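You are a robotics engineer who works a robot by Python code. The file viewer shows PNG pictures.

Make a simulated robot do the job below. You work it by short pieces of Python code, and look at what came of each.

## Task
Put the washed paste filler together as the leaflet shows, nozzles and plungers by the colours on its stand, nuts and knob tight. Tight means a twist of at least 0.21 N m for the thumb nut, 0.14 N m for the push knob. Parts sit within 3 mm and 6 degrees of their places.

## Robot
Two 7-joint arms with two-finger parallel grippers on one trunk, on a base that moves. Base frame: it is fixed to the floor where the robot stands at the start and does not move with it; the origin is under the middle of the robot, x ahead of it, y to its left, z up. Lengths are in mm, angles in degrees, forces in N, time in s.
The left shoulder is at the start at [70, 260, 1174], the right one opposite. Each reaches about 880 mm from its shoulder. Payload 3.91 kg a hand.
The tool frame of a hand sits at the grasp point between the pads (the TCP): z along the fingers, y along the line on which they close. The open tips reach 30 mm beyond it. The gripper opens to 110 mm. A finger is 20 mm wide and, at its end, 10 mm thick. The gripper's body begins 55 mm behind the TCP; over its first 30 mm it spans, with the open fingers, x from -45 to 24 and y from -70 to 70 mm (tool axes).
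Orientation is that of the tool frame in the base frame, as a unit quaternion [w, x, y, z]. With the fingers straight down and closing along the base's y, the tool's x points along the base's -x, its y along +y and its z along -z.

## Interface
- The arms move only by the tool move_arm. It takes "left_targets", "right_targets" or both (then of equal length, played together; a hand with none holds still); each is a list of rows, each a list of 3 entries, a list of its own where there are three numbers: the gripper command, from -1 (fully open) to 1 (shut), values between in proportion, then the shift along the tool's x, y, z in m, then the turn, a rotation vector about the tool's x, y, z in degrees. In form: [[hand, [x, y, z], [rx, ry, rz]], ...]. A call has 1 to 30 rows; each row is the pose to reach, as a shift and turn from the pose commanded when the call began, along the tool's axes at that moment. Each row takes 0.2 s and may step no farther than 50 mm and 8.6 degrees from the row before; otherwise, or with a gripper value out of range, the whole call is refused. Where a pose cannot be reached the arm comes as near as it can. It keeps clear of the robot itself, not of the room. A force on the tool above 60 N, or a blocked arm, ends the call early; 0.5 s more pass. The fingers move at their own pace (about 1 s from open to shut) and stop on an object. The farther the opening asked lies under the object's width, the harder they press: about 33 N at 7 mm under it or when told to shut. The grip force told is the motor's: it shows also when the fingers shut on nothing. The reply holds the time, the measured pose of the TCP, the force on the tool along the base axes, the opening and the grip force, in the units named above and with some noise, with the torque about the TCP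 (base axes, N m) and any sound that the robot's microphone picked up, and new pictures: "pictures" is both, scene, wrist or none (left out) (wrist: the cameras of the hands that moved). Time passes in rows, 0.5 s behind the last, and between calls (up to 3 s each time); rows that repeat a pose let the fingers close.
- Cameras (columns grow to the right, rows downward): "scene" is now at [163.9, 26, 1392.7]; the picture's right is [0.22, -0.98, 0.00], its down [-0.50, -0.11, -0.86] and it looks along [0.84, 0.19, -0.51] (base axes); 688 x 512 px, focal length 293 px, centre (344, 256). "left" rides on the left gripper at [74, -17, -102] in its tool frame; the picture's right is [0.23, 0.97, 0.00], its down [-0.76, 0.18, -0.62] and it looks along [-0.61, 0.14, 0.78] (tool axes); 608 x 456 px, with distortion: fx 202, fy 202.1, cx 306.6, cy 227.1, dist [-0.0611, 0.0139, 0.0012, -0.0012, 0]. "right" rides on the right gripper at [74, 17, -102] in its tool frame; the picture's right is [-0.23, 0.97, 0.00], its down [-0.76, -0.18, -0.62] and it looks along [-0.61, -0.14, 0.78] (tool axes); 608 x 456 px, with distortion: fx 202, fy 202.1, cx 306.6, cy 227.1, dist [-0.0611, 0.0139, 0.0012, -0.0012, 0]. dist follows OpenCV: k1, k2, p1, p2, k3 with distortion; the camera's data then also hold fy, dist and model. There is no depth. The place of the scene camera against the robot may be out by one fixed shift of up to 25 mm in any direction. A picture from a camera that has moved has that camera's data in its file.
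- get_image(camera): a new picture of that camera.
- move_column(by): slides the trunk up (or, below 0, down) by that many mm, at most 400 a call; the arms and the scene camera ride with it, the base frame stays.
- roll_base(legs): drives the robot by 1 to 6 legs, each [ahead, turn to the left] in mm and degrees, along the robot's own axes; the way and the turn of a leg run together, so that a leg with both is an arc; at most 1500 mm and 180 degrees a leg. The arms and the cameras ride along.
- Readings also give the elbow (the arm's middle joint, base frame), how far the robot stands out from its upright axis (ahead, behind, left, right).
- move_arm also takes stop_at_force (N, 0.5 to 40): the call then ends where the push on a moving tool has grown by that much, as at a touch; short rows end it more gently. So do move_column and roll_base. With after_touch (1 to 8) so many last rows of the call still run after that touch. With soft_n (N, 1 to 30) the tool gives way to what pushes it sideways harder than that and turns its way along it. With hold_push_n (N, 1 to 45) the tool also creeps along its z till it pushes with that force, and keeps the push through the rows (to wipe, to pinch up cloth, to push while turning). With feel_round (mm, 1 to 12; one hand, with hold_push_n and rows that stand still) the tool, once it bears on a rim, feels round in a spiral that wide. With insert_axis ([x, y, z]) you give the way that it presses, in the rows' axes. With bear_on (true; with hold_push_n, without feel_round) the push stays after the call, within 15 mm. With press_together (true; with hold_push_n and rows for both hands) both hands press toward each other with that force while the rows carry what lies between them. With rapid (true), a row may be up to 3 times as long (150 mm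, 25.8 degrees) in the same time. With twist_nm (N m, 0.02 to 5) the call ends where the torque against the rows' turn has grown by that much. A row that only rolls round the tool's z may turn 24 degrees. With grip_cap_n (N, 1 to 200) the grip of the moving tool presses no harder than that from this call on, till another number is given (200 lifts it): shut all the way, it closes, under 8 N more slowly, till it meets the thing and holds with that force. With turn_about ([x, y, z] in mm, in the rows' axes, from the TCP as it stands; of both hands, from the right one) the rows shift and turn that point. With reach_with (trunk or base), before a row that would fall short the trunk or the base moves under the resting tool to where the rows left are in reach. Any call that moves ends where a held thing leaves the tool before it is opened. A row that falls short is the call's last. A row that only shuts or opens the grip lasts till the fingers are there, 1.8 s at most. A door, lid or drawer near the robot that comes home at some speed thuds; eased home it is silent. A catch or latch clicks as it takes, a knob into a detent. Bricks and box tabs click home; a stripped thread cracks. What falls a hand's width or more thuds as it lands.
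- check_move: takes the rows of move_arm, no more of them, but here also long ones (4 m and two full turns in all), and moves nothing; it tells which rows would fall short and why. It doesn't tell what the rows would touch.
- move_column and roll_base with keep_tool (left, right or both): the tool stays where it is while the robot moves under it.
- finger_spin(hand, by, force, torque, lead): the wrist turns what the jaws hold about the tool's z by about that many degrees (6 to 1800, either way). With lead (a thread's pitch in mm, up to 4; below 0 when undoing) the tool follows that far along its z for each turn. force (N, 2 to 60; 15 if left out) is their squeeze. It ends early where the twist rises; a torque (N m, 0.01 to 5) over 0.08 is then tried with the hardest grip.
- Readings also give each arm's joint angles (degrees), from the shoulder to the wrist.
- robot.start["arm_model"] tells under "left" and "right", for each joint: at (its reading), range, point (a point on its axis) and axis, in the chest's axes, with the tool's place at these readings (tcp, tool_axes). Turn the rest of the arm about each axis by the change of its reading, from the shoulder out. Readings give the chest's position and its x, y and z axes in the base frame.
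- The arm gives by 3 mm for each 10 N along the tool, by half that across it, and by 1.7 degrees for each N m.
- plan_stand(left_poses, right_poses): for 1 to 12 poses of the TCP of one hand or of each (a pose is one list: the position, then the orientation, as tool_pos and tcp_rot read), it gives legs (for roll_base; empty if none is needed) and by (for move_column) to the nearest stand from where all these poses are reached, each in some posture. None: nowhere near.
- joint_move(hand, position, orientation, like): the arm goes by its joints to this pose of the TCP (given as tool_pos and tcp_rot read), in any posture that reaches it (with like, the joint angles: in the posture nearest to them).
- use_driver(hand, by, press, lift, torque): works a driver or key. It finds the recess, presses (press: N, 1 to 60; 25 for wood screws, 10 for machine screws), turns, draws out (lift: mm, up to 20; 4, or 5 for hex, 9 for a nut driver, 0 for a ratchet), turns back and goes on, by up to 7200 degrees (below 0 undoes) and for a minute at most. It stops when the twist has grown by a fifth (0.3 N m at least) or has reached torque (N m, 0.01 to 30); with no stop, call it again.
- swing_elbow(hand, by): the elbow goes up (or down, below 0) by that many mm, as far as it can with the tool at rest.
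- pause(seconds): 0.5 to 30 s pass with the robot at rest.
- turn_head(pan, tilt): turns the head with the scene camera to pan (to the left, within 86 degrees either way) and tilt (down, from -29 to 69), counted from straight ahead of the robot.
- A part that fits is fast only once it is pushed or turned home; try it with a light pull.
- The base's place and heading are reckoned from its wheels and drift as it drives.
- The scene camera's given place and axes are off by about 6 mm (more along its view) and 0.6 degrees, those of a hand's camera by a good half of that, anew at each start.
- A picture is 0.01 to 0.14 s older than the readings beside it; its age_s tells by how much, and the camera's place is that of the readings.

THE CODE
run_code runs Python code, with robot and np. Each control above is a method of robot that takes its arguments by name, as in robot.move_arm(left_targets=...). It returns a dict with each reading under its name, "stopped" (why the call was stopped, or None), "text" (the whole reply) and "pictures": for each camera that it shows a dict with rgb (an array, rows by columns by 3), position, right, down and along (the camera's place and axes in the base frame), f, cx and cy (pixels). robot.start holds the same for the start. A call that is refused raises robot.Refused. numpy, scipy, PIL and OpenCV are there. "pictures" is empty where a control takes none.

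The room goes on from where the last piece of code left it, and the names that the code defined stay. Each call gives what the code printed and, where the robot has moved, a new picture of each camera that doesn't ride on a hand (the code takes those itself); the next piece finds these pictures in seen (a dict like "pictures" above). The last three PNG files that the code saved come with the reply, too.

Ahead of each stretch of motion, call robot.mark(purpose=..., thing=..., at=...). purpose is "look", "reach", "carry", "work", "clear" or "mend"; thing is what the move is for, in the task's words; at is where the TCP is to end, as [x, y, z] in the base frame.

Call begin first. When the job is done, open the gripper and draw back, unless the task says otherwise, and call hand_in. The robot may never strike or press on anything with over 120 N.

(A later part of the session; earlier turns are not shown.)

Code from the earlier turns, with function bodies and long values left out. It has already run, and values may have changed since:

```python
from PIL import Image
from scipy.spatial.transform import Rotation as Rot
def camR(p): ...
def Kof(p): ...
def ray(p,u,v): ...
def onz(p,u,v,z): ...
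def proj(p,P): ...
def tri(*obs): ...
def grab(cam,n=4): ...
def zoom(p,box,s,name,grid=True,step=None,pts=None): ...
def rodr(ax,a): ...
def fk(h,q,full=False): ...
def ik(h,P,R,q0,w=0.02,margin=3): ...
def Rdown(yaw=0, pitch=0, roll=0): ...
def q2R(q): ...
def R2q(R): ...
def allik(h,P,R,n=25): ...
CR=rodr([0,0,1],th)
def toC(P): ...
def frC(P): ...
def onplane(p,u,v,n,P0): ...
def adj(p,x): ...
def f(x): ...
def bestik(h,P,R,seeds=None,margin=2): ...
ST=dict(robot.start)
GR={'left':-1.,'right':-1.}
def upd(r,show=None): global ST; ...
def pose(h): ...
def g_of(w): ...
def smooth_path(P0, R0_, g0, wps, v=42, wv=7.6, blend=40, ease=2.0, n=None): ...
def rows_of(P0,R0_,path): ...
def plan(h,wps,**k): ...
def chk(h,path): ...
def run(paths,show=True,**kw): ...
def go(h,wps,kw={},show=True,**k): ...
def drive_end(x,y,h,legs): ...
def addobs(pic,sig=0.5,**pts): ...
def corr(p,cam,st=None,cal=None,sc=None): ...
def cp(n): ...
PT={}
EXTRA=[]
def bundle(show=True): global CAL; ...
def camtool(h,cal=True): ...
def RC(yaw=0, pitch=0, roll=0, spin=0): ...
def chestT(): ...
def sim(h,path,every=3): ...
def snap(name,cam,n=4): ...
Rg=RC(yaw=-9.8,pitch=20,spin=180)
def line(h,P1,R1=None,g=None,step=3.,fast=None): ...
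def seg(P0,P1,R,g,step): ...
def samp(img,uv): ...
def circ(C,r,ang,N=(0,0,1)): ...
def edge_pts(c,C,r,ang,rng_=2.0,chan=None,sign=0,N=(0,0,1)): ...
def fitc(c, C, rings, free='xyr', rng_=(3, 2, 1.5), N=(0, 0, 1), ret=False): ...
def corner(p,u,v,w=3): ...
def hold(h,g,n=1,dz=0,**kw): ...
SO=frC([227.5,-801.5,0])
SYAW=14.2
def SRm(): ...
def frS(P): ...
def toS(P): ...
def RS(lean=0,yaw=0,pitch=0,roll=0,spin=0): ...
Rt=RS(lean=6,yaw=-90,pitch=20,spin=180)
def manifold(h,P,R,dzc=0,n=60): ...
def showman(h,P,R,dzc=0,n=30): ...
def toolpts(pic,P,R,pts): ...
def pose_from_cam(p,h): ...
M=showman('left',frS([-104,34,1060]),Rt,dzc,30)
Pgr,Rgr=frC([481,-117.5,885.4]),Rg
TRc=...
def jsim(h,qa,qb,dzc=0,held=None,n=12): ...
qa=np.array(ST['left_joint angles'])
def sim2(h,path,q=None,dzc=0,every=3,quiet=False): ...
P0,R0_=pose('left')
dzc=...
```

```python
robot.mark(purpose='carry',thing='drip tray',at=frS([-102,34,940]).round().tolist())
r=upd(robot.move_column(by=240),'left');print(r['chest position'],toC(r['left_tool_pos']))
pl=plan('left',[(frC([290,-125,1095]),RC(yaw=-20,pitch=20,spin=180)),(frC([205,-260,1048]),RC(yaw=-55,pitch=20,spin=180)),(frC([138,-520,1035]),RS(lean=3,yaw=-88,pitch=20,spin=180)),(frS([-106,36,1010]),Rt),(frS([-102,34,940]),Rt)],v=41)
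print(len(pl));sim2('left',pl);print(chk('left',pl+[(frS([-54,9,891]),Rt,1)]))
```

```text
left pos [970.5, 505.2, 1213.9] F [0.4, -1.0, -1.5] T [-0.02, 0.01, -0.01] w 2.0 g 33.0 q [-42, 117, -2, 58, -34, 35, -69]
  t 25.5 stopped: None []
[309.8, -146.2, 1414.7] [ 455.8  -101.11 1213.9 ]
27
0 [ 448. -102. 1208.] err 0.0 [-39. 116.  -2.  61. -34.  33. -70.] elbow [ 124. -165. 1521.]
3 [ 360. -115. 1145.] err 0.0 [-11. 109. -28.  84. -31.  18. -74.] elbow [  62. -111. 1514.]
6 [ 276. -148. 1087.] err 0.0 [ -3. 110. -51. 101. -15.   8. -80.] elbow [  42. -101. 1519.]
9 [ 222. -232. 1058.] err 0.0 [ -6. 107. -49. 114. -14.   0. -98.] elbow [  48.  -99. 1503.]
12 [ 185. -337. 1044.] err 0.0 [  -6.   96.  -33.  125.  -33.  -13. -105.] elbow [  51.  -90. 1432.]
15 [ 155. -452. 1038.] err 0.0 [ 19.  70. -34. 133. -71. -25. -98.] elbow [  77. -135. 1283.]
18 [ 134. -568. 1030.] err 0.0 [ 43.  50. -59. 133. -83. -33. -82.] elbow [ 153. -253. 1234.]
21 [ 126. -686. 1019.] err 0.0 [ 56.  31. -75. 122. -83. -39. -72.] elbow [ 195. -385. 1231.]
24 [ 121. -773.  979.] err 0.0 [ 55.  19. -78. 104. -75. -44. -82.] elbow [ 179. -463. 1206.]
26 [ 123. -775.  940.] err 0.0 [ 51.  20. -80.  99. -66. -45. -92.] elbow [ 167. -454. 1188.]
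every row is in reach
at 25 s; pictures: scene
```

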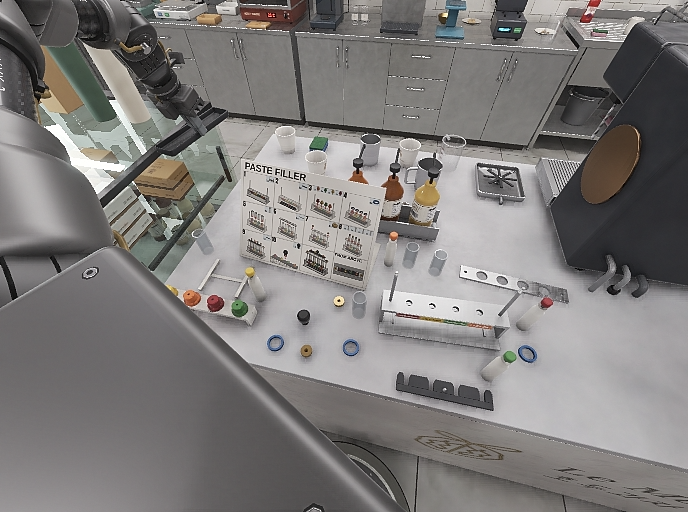

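```python
snap('S5','scene')
r=run({'left':pl});print(toC(r['left_elbow']),toS(r['left_tool_pos']),r['chest position'])
snap('L9','left');snap('S6','scene')
zoom(L9,(0,0,608,330),3,'a.png',pts=proj(cp('L9'),[PT[k] for k in('h1','h2','h3','h4','pRb','dFR','sFR','railR','pG')]))
zoom(S6,(340,230,560,420),6,'b.png')
```

```text
left pos [761.0, -217.5, 943.3] F [0.7, 0.5, 0.0] T [0.02, 0.03, 0.03] w 2.0 g 33.0 q [60, 20, -94, 101, -59, -40, -85]
  t 31.3 stopped: None ["left joints allow a turn about the tool's z of: [110.0, -270.0]"]
[ 194.07 -466.44 1232.  ] [-103.78   33.53  943.3 ] [309.7, -147.2, 1412.3]
at 31 s; pictures: scene, a.png, b.png
```

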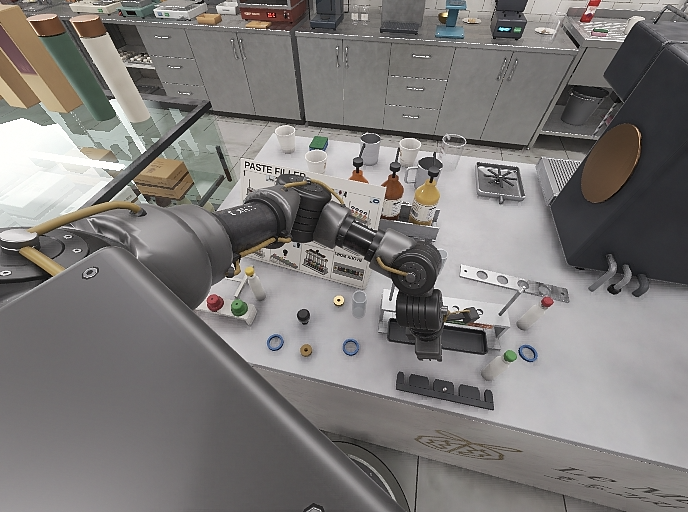

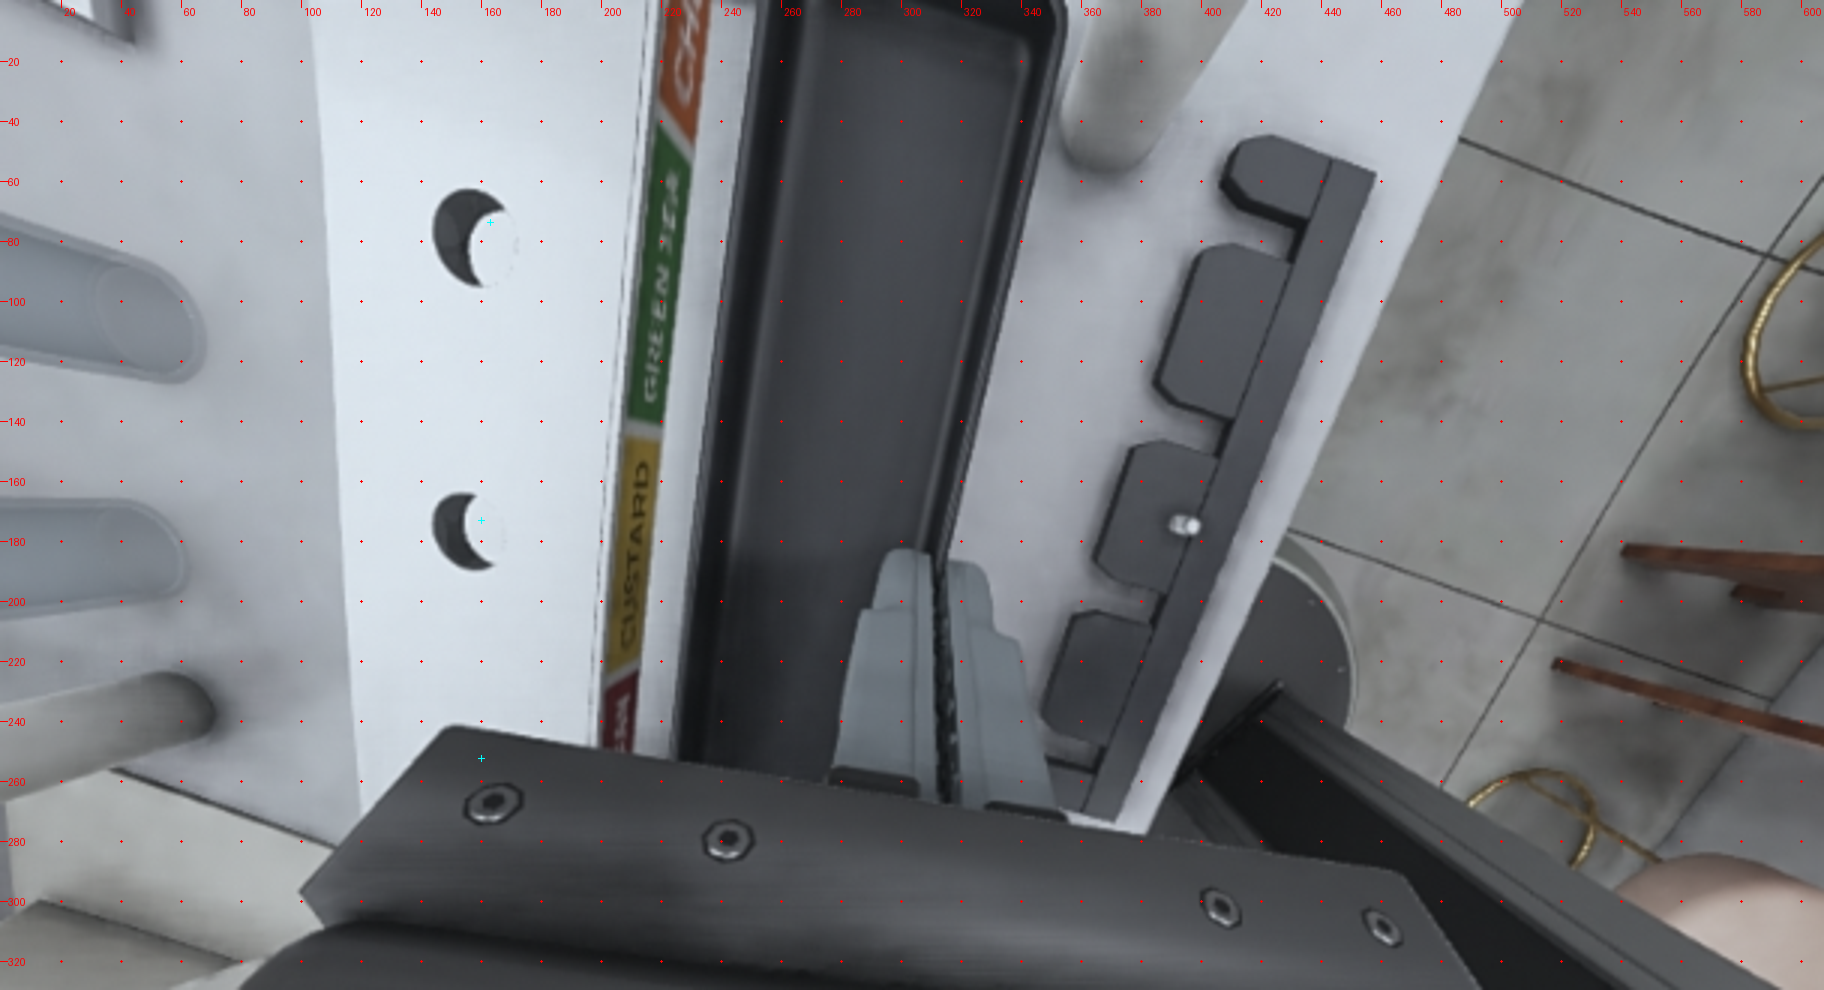

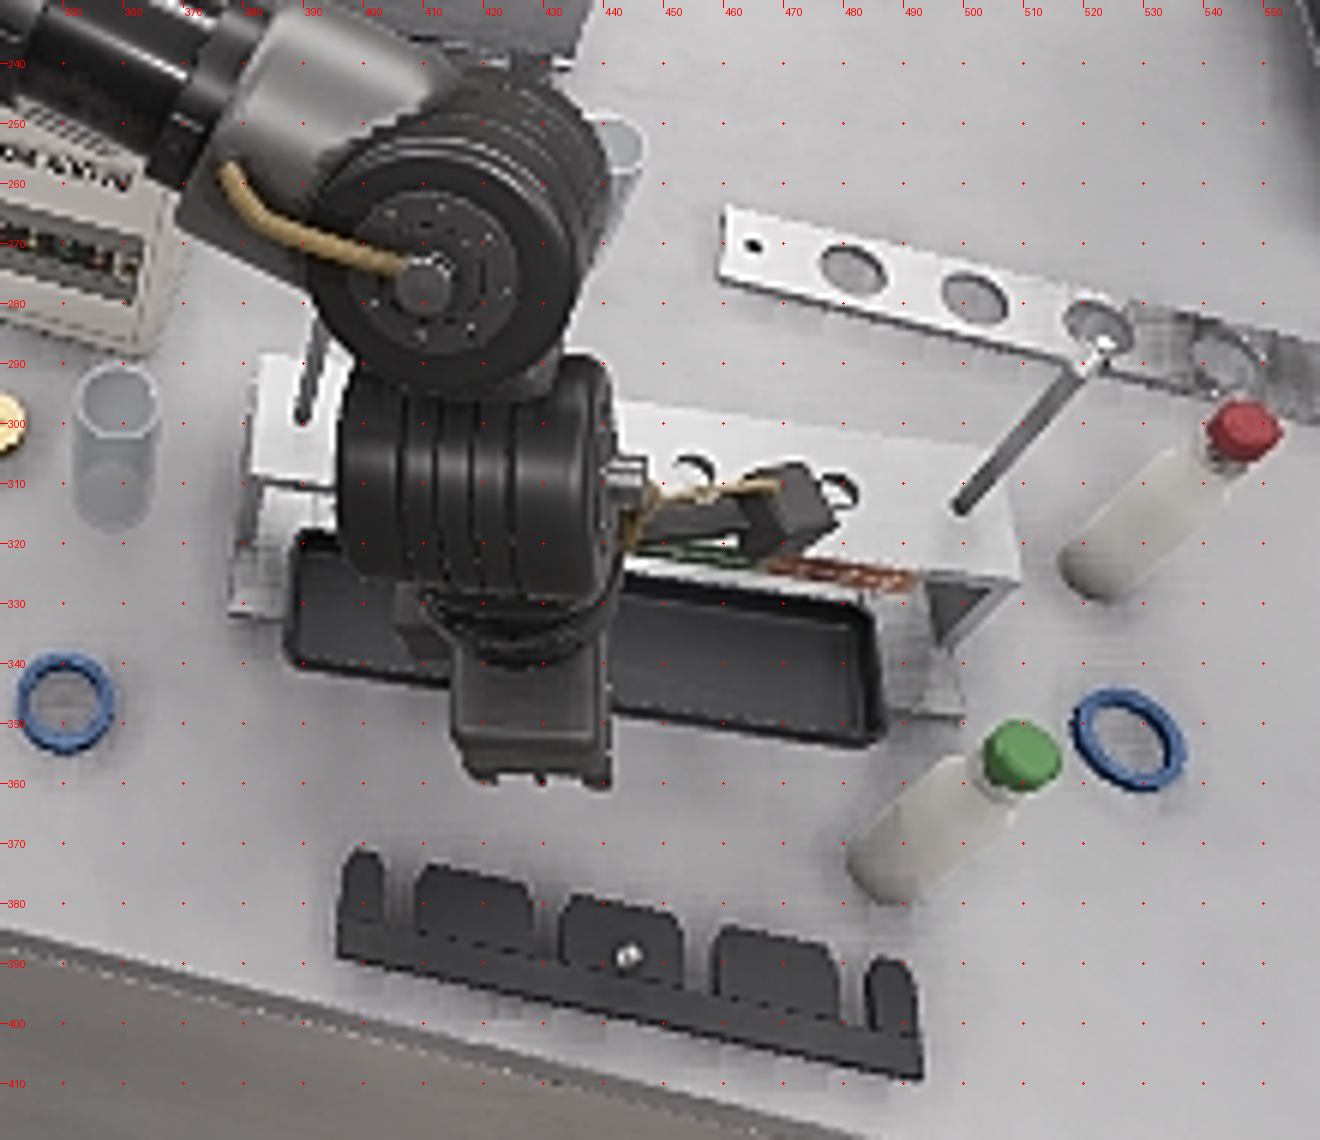

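```python
c=cp('L9')
for k in('h2','h3'):
    uv={'h2':(156,176.5),'h3':(158,79)}[k]
    i=fitc(c,onz(c,*uv,930),[dict(r=9,ang=np.arange(-75,65,4.),chan=[1,1,1],sign=1)],rng_=(3,2,1.5));print(k,toS(i['C']),i['r'],i['uv'],i['mad'],i['n']);globals()['i_'+k]=i
zoom(L9,(130,50,230,200),8,'b.png',pts=np.vstack([i_h2['out'],i_h3['out']]))
ks=[k for k in PT if k not in('case','yt','ot','rt','gt','foot','strut','ring4')]
zoom(S5,(170,210,580,420),4.4,'a.png',pts=proj(cp('S5'),[PT[k] for k in ks]))
```

```text
h2 [  2.92  31.61 930.  ] [8.21] [155.55 176.88] 0.038522969383984494 [35]
h3 [  2.63 -25.93 930.  ] [8.32] [157.68  78.99] 0.03305508813997685 [35]
at 31 s; pictures: b.png, a.png
```

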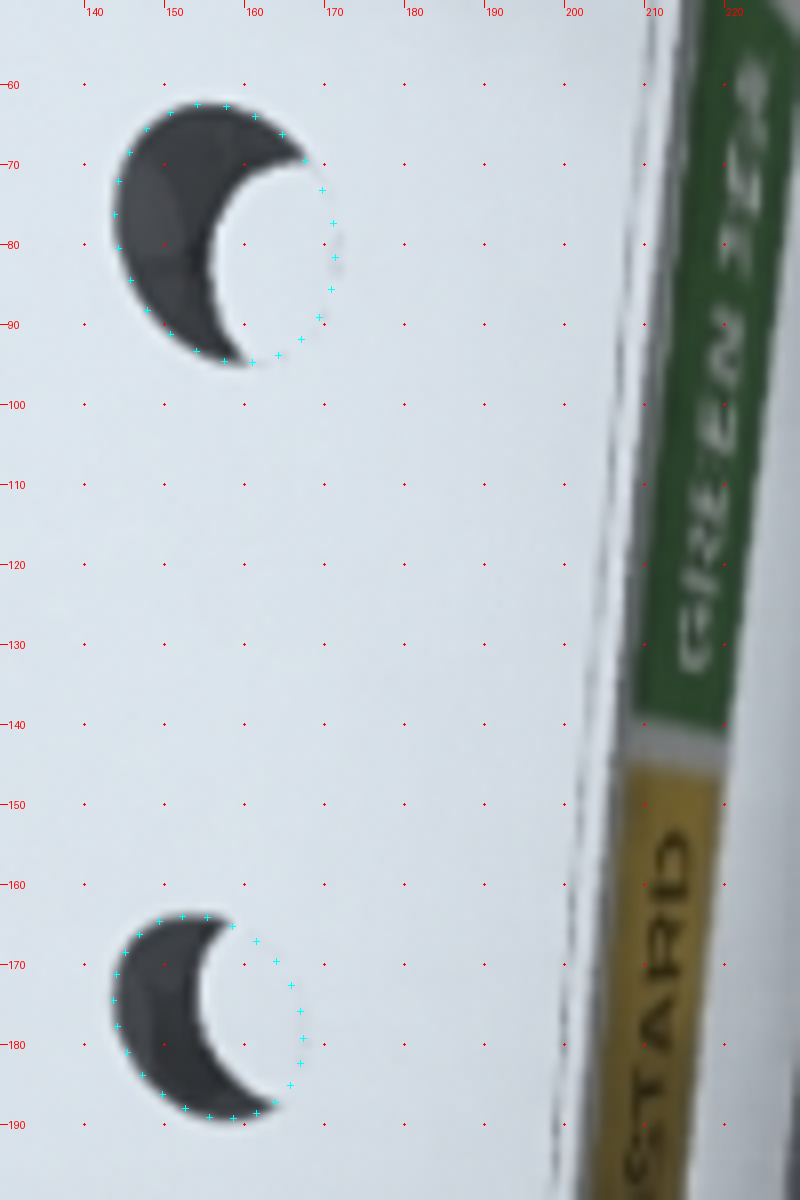

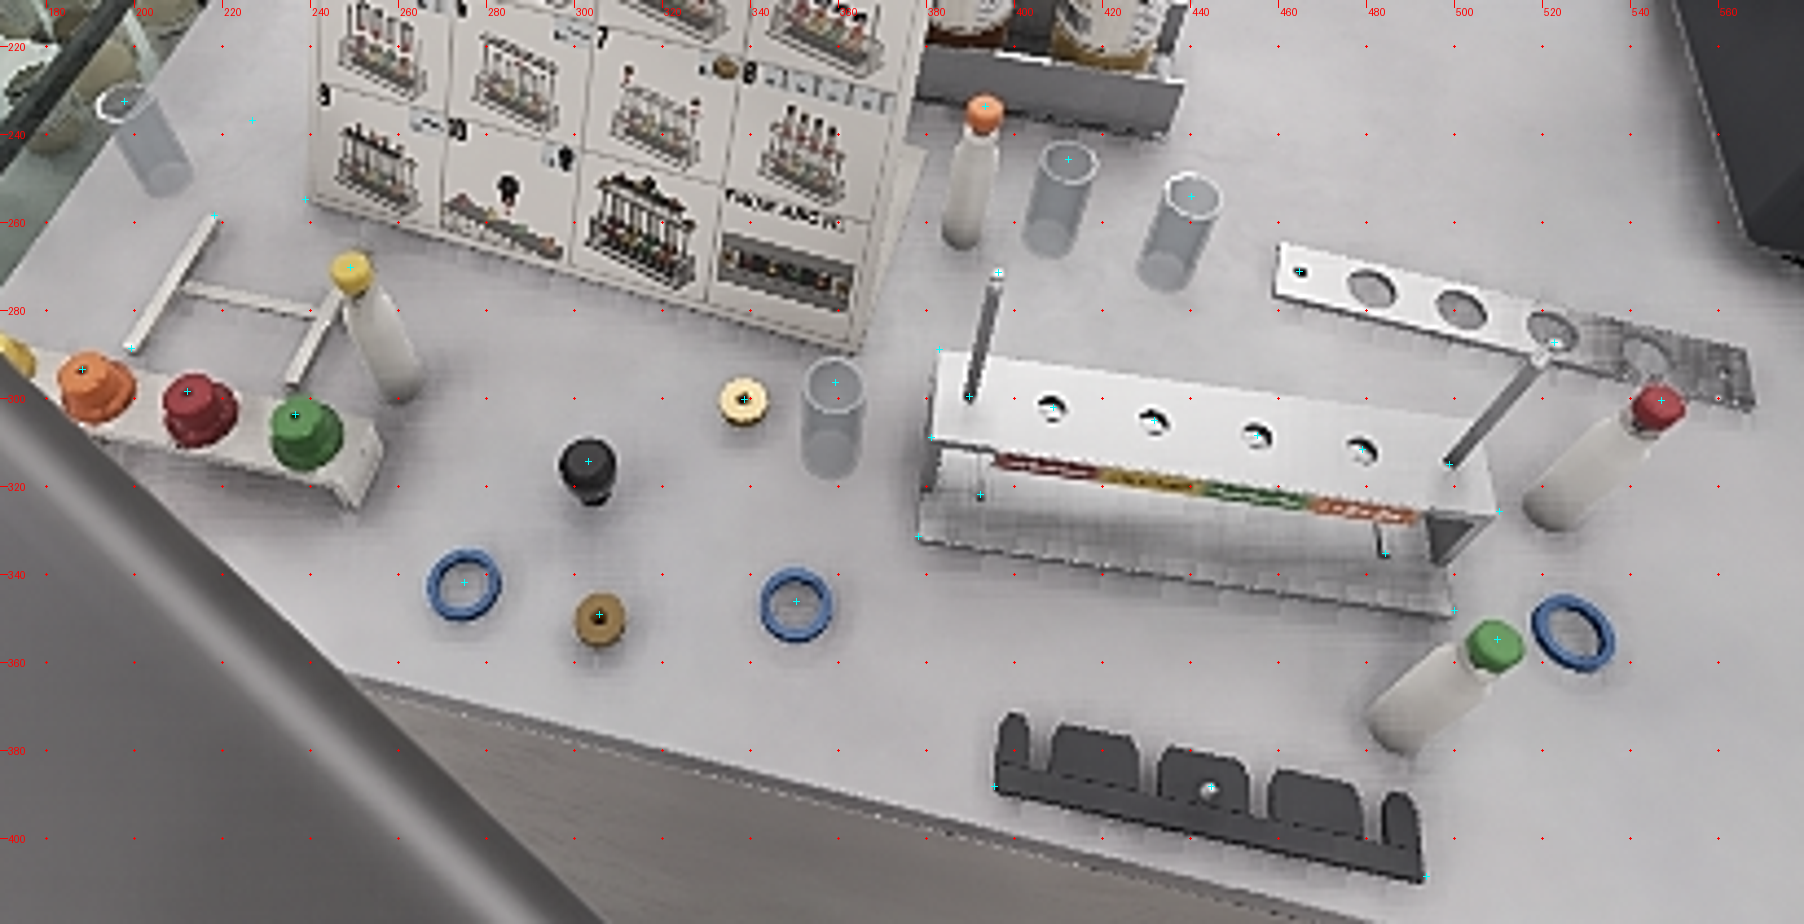

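```python
addobs('S5',.5,oT=(188.1,293.6),rT=(212,298.6),gT=(236.5,303.8),nut1=(305.6,350.2),nut2=(338.6,300.2),knob=(302.9,314.7),pY=(249,270.4),b1=(197.2,233.6),b2=(359,296.8),b3=(412.2,246.3),b4=(440.4,254),pO=(393.4,234),pG=(510,355.2),pR=(546.8,300.9),
 h1=(408.6,302.5),h2=(431.8,305.4),h3=(455.2,308.8),h4=(479,312.2),pLb=(390,300),pRb=(499,315),pLt=(396.3,271.8),pRt=(522.5,287.9),dBL=(382.7,289.5),dFL=(380.9,309),dFR=(509.5,326.8),sFL=(377.9,331.8),sFR=(500,348.6),railL=(392.2,322.7),railR=(484.3,335.4),stud=(444.7,388.8),barL=(395.4,389),barR=(493.1,409.3),plL=(465,271.3))
RINGM=[dict(r=21,chan=[-1,0,1],sign=-1),dict(r=15,chan=[-1,0,1],sign=1)]
c=cp('S5')
for k,uv in(('ring1',(275,342.3)),('ring2',(350.2,347)),('ring3',(527.2,353.3))):
    i=fitc(c,onz(c,*uv,860),RINGM,rng_=(1.3,1.1));addobs('S5',.4,**{k:i['uv']});print(k,i['uv'],i['r'])
addobs('S1',.7,ring3=(576.7,316.7))
addobs('L9',.4,h2=i_h2['uv'],h3=i_h3['uv'],stud=(396.8,174.8),barR=(458.2,57.5),barL=(371.5,272.8))
c=cp('L8');i=fitc(c,onz(c,417,72,860),RINGM);addobs('L8',.3,ring4=i['uv'],foot=(381.5,143),strut=(442.5,164.3));print(i['r'],toC(i['C']))
CT0={h:camtool(h,False) for h in GR}
def ex1(P,cal):
    r=[(P[k][2]-860)/1.5 for k in('ring1','ring2','ring3','ring4')]
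    H=np.array([P['h%d'%i] for i in(1,2,3,4)]);r+=list((H[0]-2*H[1]+H[2])/.1)+list((H[1]-2*H[2]+H[3])/.1)+[(H[0,2]-H[3,2])/.3]
    m=H.mean(0);d=H[0]-H[3]
    r+=list(((P['pLb']+P['pRb'])/2-m)/.7)+list((P['pLt']-P['pLb'])[:2]/.7)+list((P['pRt']-P['pRb'])[:2]/.7)+[(P['pLt'][2]-P['pRt'][2])/.5,np.cross(d/174,P['pLb']-P['pRb'])[2]/.5]
    ct=adj(CT0['left'],cal['left'])
    for a,b in (((260.5,174),(360.5,196)),((230.5,168.5),(386.5,202)),((292.7,180.5),(331.3,189.2))):
        r.append((onplane(ct,*a,[1,0,0],[10,0,0])[1]+onplane(ct,*b,[1,0,0],[10,0,0])[1])/2/.4)
    return r
EXTRA[:]=[ex1]
SD=bundle()
def setS():
    global SO,SYAW
    H=np.array([PT['h%d'%i] for i in(1,2,3,4)]);SO=H.mean(0)*[1,1,0];d=H[0]-H[3];SYAW=np.degrees(np.arctan2(-d[0],d[1]));print('S',toC(SO),SYAW,'pitch',np.linalg.norm(d)/3,'z',H[:,2].mean())
old=SO.copy();setS();print('shift',toS(old))
for n in('h1','h4','pLb','pRb','pLt','dBL','dFL','dFR','sFL','sFR','railL','railR','pG','ring3','barL','barR','stud'): print(n,toS(PT[n]).round(1),SD[n].round(1))
for n in('yT','oT','rT','gT','ring1','ring2','ring4','cc'): print(n,toC(PT[n]).round(1),SD[n].round(1))
```

```text
ring1 [274.89 342.13] [21.98 13.63]
ring2 [350.35 346.82] [21.89 13.74]
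ring3 [527.46 353.08] [22.11 13.73]
[20.64 15.17] [ 581.37 -218.08  860.  ]
{'scene': array([ 4.1 , -0.29, -1.84,  0.34, -0.27,  0.19]), 'left': array([-1.12,  2.28,  2.97,  0.03, -0.18, -0.3 ]), 'right': array([ 2.5 , -0.29, -0.48, -0.94,  0.16, -0.1 ]), 'shift': array([ 1.74, -7.15, -2.49])} {0: array([-0.34, -4.19, -0.04]), 1: array([0., 0., 0.])}
sd [3.63 3.26 2.78 0.11 0.11 0.07 0.34 1.08 1.07 0.14 0.07 0.08 2.34 2.28 2.07 0.24 0.19 0.16 2.36 3.32 4.03]
L0 rms 0.59 [('nut2', [1.5, 0.8])]
L3 rms 0.16 []
L4 rms 0.32 []
L5 rms 0.24 []
L6 rms 0.08 []
L8 rms 0.13 []
L9 rms 0.17 []
R0 rms 0.44 [('nut2', [0.4, 1.4])]
S0 rms 0.31 []
S1 rms 0.26 []
S2 rms 0.46 []
S3 rms 0.21 []
S5 rms 0.18 []
S [ 229.31 -798.03    0.  ] 13.862409062059603 pitch 57.65746839950811 z 932.6521175784503
shift [-2.02 -3.35  0.  ]
h1 [ -0.   86.5 932.6] [0.9 0.8 1.3]
h4 [ -0.  -86.5 932.7] [1.1 1.  1.4]
pLb [ -0.2 134.6 932.8] [1.1 0.8 1.7]
pRb [  -0.2 -134.5  932.9] [1.3 1.1 1.7]
pLt [  -0.2  134.6 1056.9] [1.2 0.8 1.4]
dBL [ 28.8 154.8 931.6] [3.4 1.  4. ]
dFL [-30.5 154.9 931.3] [1.  0.9 1.4]
dFR [ -28.5 -154.7  931.9] [3.1 1.9 3.2]
sFL [-59.7 153.8 862.1] [0.9 0.9 1.4]
sFR [ -54.3 -157.3  858.4] [3.  2.  3.6]
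railL [-29.1 118.7 865.8] [2.7 0.9 3.5]
railR [ -29.  -118.5  867.9] [3.1 1.8 3.6]
pG [-123.4 -115.9  984.8] [2.3 1.7 2.6]
ring3 [ -56.4 -223.2  860. ] [1.8 1.6 1.4]
barL [-193.1  100.1  857.7] [0.6 0.7 1.4]
barR [-201.9 -118.4  859.1] [0.7 1.  1.5]
stud [-178.   -10.   870.6] [0.6 0.8 1.4]
yT [126.  -73.  924.8] [1.  1.1 1.7]
oT [ 126.1 -141.9  924.5] [0.9 0.9 1.7]
rT [ 126.2 -211.2  924.3] [0.9 0.8 1.6]
gT [ 126.3 -280.6  924.6] [0.8 0.7 1.5]
ring1 [  74.1 -392.5  859.5] [0.8 0.8 1.1]
ring2 [ 105.5 -585.7  859.1] [0.8 0.8 1.2]
ring4 [ 583.  -219.5  861. ] [1.2 1.  1.4]
cc [ 13.6   1.1 853.5] [1.3 1.4 2. ]
at 31 s; pictures: none, as the robot has not moved
```

```python
c=cp('L4');cs=[onz(c,*uv,869) for uv in((296.5,47.5),(344.5,61.5),(259.5,250),(304.5,256.5))]
ctr=np.mean(cs,0);ax=(cs[0]+cs[1]-cs[2]-cs[3])/2;print('len',np.linalg.norm(ax),'wid',np.linalg.norm(cs[0]-cs[1]),np.linalg.norm(cs[2]-cs[3]));ax/=np.linalg.norm(ax)
P7,R7=pose_from_cam(L7,'left');print('along',(ctr-P7)@ax,toC(P7))
c=cp('L7');print('far rim end',(onz(c,346,-3,869)-P7)@ax,(onz(cp('L5'),338,10.5,869)-P7)@ax,(cs[1]-P7)@ax)
off=(ctr-P7)@ax
Rt=RS(lean=6,yaw=-90,pitch=20,spin=180)
pl=plan('left',[(frS([-98,off+6,905]),Rt),(frS([-88,off,897]),Rt)],v=14,blend=8)
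r=run({'left':pl});print(toS(r['left_tool_pos']))
snap('L10','left');snap('S7','scene')
zoom(L10,(60,0,480,300),4,'a.png',pts=proj(cp('L10'),[PT[k] for k in('h2','h3','h4','railR')]+[frS([-60,y,861]) for y in(-120,-100,-50,0)]))
zoom(S7,(360,270,540,380),8,'b.png')
```

```text
len 227.70155275641486 wid 54.42451675692192 54.796693006515596
along 9.070299153191133 [ 481.61 -117.02  885.02]
far rim end 120.1611161994125 124.76537387297276 123.16333972316471
left pos [784.6, -233.2, 897.1] F [-0.1, -0.6, -1.1] T [0.02, -0.01, 0.01] w 2.0 g 32.7 q [58, 16, -96, 88, -49, -37, -97]
  t 32.8 stopped: None ["left joints allow a turn about the tool's z of: [100.0, -310.0]"]
[-86.85   8.67 897.1 ]
at 33 s; pictures: scene, a.png, b.png
```

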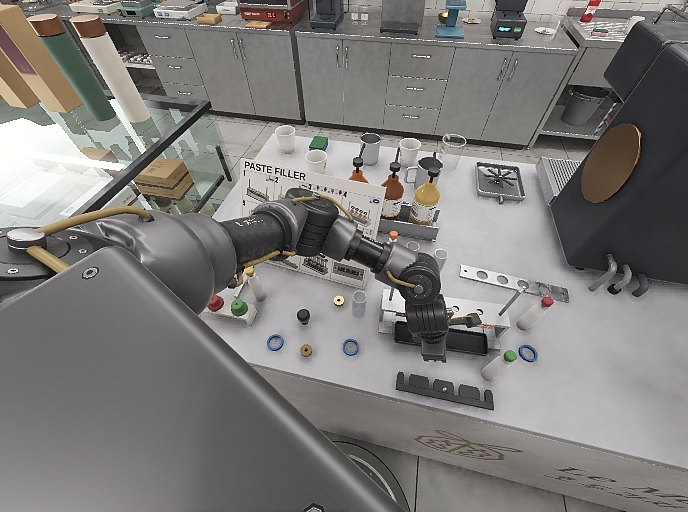

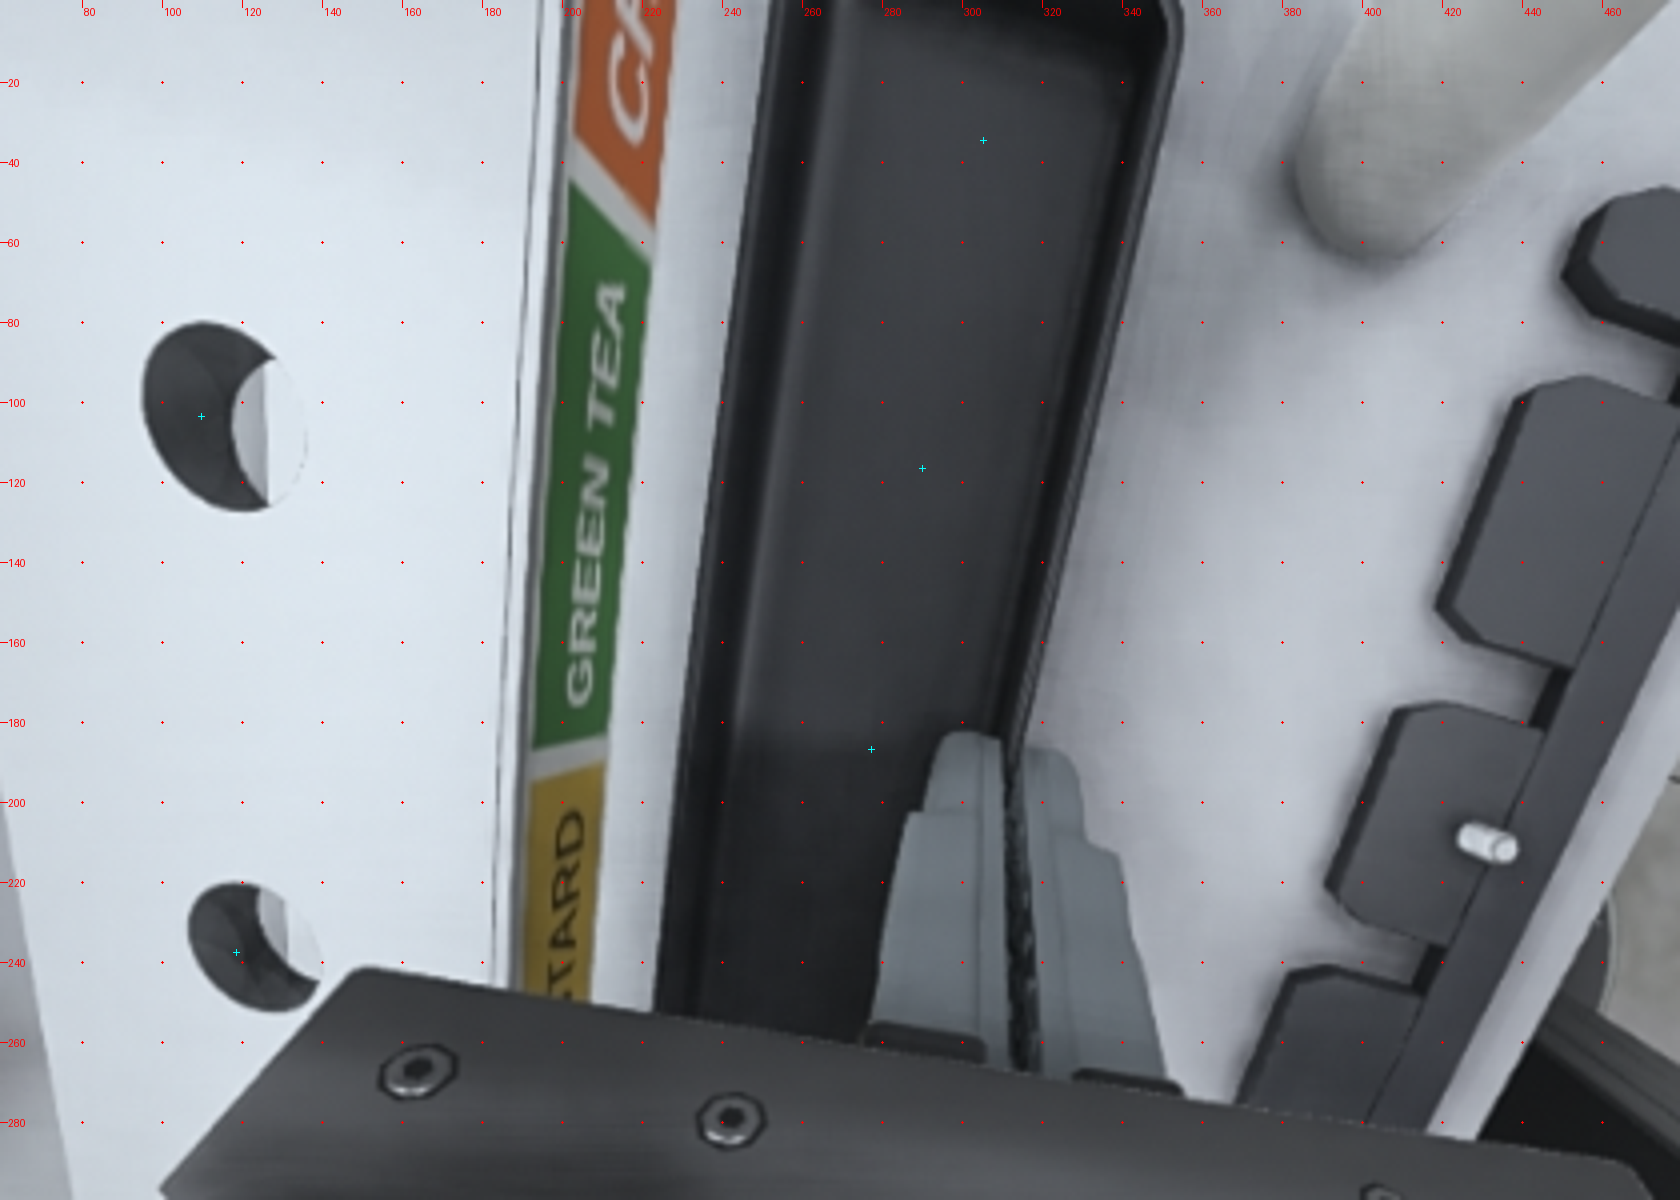

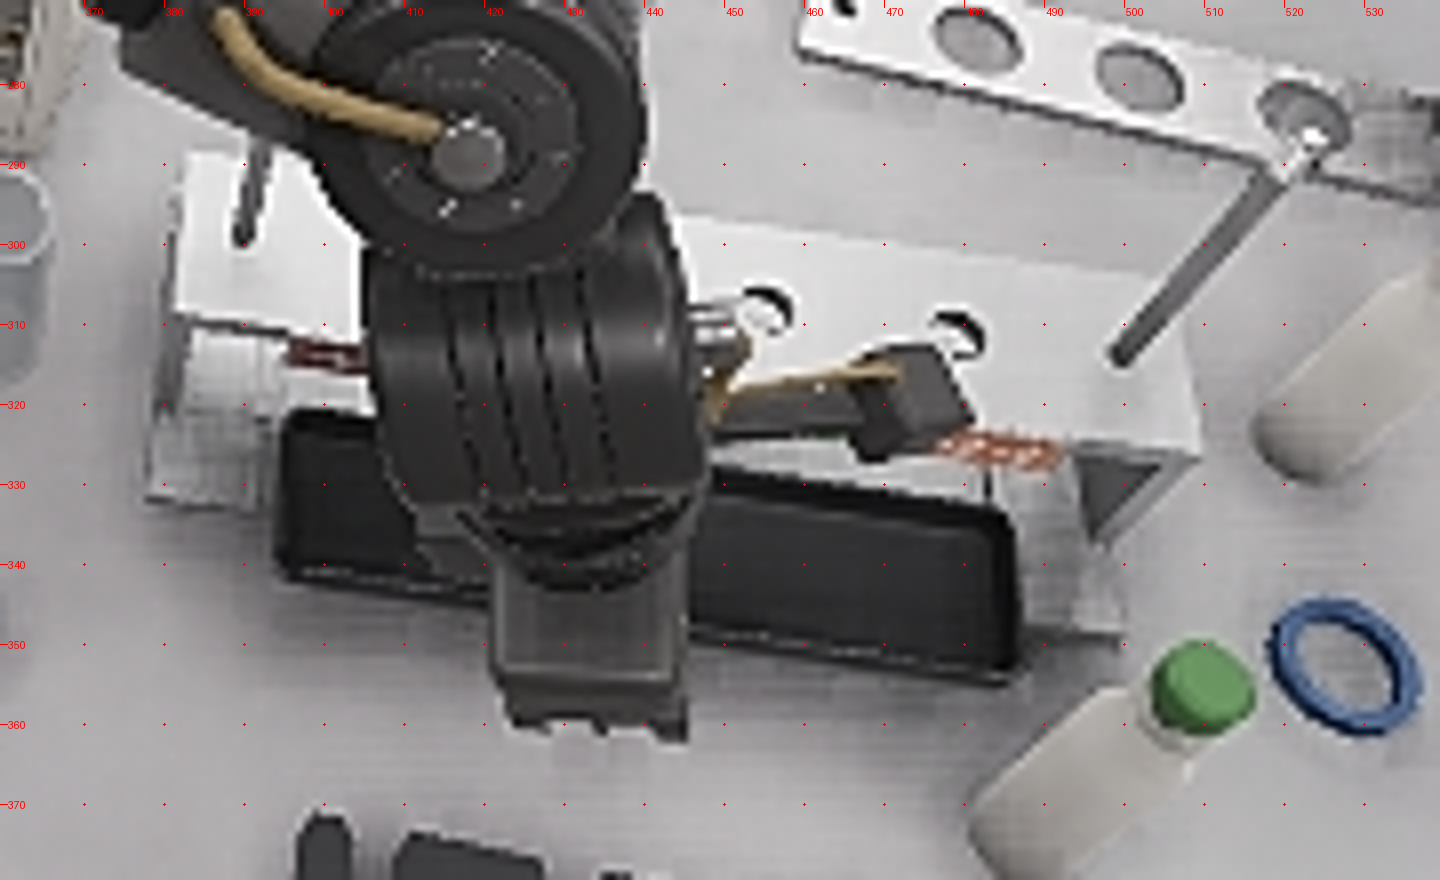

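```python
c=cp('L10')
for k,uv in (('h2',(123,236)),('h3',(115,104))):
    i=fitc(c,onz(c,*uv,931),[dict(r=8.2,ang=np.arange(-65,75,4.),chan=[1,1,1],sign=1)],rng_=(3,2,1.5));print(k,toS(i['C']),i['r'],i['uv'],i['mad']);addobs('L10',.4,**{k:i['uv']})
addobs('L10',.5,stud=(435.5,211.7))
SD=bundle();setS();print(toS(pose('left')[0]),toS(pose_from_cam(L10,'left')[0]))
c=cp('S7')
for uv,z in (((393.7,324),886),((393.2,338),882),((486.4,337),886),((486.6,350),882)): print(toS(onz(c,*uv,z)))
for k in('railL','railR','sFL'):print(toS(PT[k]))
c=cp('L10')
for uv in((248,30),(224,245)):print('far rim',toS(onz(c,*uv,886.5)))
for uv in((201,0),(189,240)):print('deck front',toS(onz(c,*uv,931)))
for uv in((229,0),(207,245)):print('label bottom',toS(onplane(c,*uv,SRm()[:,0],frS([-32,0,0]))))
```

```text
h2 [ -0.51  28.81 931.  ] [8.23] [122.66 236.65] 0.02518398551442094
h3 [ -0.71 -29.03 931.  ] [8.44] [115.6  104.46] 0.04842659821904157
{'scene': array([ 4.57, -0.64, -1.78,  0.35, -0.25,  0.24]), 'left': array([-1.06,  2.11,  2.83,  0.01, -0.22, -0.25]), 'right': array([ 2.19, -0.27, -0.5 , -0.9 ,  0.14, -0.08]), 'shift': array([ 0.86, -7.2 , -2.88])} {0: array([-0.19, -3.85, -0.03]), 1: array([0., 0., 0.])}
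sd [3.68 3.28 2.81 0.11 0.11 0.08 0.34 1.03 1.07 0.13 0.07 0.08 2.26 2.28 2.07 0.24 0.18 0.16 2.39 3.36 4.07]
L0 rms 0.60 [('nut2', [1.6, 0.8])]
L10 rms 0.11 []
L3 rms 0.16 []
L4 rms 0.32 []
L5 rms 0.24 []
L6 rms 0.08 []
L8 rms 0.13 []
L9 rms 0.20 []
R0 rms 0.44 [('nut2', [0.4, 1.4])]
S0 rms 0.31 []
S1 rms 0.26 []
S2 rms 0.46 []
S3 rms 0.21 []
S5 rms 0.17 []
S [ 229.18 -798.42    0.  ] 13.727090290887135 pitch 57.76153821258481 z 931.8081295402312
[-86.73   8.85 897.1 ] [-87.17   8.23 895.59]
[-45.06 116.58 886.  ]
[-81.42 115.23 882.  ]
[ -43.47 -114.54  886.  ]
[ -75.89 -112.23  882.  ]
[-29.56 118.81 865.36]
[ -29.07 -118.53  867.38]
[-60.33 153.85 861.96]
far rim [-32.65 -83.41 886.5 ]
far rim [-33.37  44.71 886.5 ]
deck front [-32.48 -68.25 931.  ]
deck front [-33.54  22.79 931.  ]
label bottom [-32.   -81.75 909.82]
label bottom [-32.    35.14 909.35]
at 33 s; pictures: none, as the robot has not moved
```

```python
Rt=RS(lean=6,yaw=-90,pitch=20,spin=180)
A_=frS([-56,8.4,896.5])
pl=line('left',A_,Rt,step=4.5)+seg(A_,frS([-56,8.4,887]),Rt,1,1.3)
robot.mark(purpose='carry',thing='drip tray',at=frS([-56,8.4,893]).round().tolist())
r=run({'left':pl},stop_at_force=3);print(toS(r['left_tool_pos']))
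snap('L11','left');snap('S8','scene');zoom(S8,(360,270,540,380),8,'b.png')
```

```text
left pos [794.2, -230.1, 896.3] F [-0.8, 0.7, -0.6] T [-0.01, 0.04, 0.01] w 2.0 g 33.0 q [58, 17, -96, 87, -49, -35, -98]
  t 34.2 stopped: stopped in row 5 (left hand): the force on the tool changed by as much as was asked; the commanded pose now lies on the row's line, as far along as the tool got ["left joints allow a turn about the tool's z of: [100.0, -310.0]", "stopped in row 5 (left hand): the force on the tool changed by as much as was asked; the commanded pose now lies on the row's line, as far along as the tool got"]
[-76.66   9.58 896.3 ]
at 34 s; pictures: scene, b.png
```

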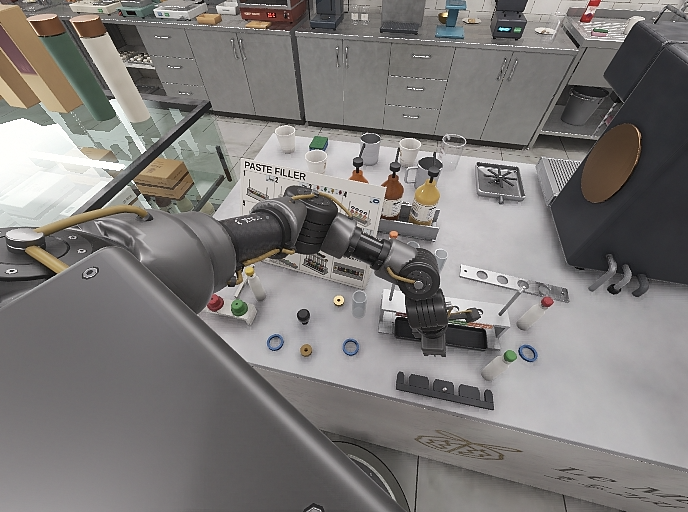

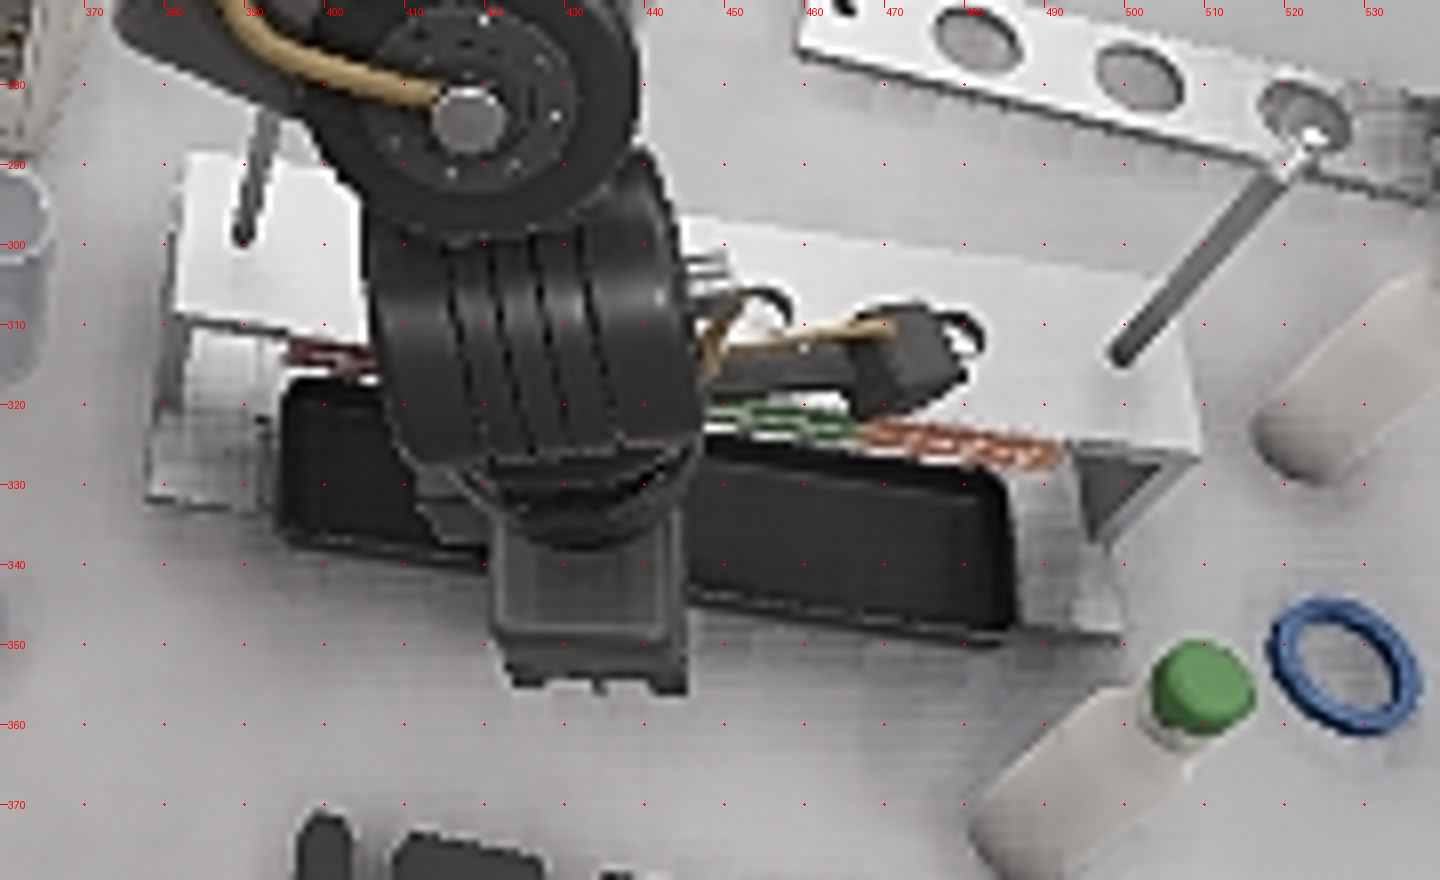

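```python
a=zoom(L10,(60,0,400,300),2.7,None);b=zoom(L11,(60,0,400,300),2.7,None);Image.fromarray(np.hstack([a,b])).save('a.png')
d=np.abs(L10['rgb'].astype(int)-L11['rgb']).clip(0,60)*4
zoom(d.astype(np.uint8),(160,0,420,300),3,'c.png')
P,R=pose('left');print(Rot.from_matrix(SRm().T@R@Rt.T@SRm()).as_rotvec(degrees=True))
for p in ((-45,-52,-55),(-45,-14,-55),(-24,-52,-55),(-24,-70,-55),(-45,-70,-55)): print(p,toS(P+R@np.array(p)))
c=cp('S8');print(toS(onz(c,382.7,289,931.8)),toS(onz(c,509.3,326.7,931.8)),toS(PT['dBL']),toS(PT['dFR']))
```

```text
[ 0.2  -0.19  0.16]
(-45, -52, -55) [-29.06  70.67 938.2 ]
(-45, -14, -55) [-66.83  70.58 934.1 ]
(-24, -52, -55) [-29.77  50.91 945.27]
(-24, -70, -55) [-11.88  50.96 947.21]
(-45, -70, -55) [-11.16  70.72 940.14]
[ 26.97 155.37 931.8 ] [ -31.03 -152.48  931.8 ] [ 28.3 155.  931.2] [ -28.5  -154.76  931.38]
at 34 s; pictures: a.png, c.png
```

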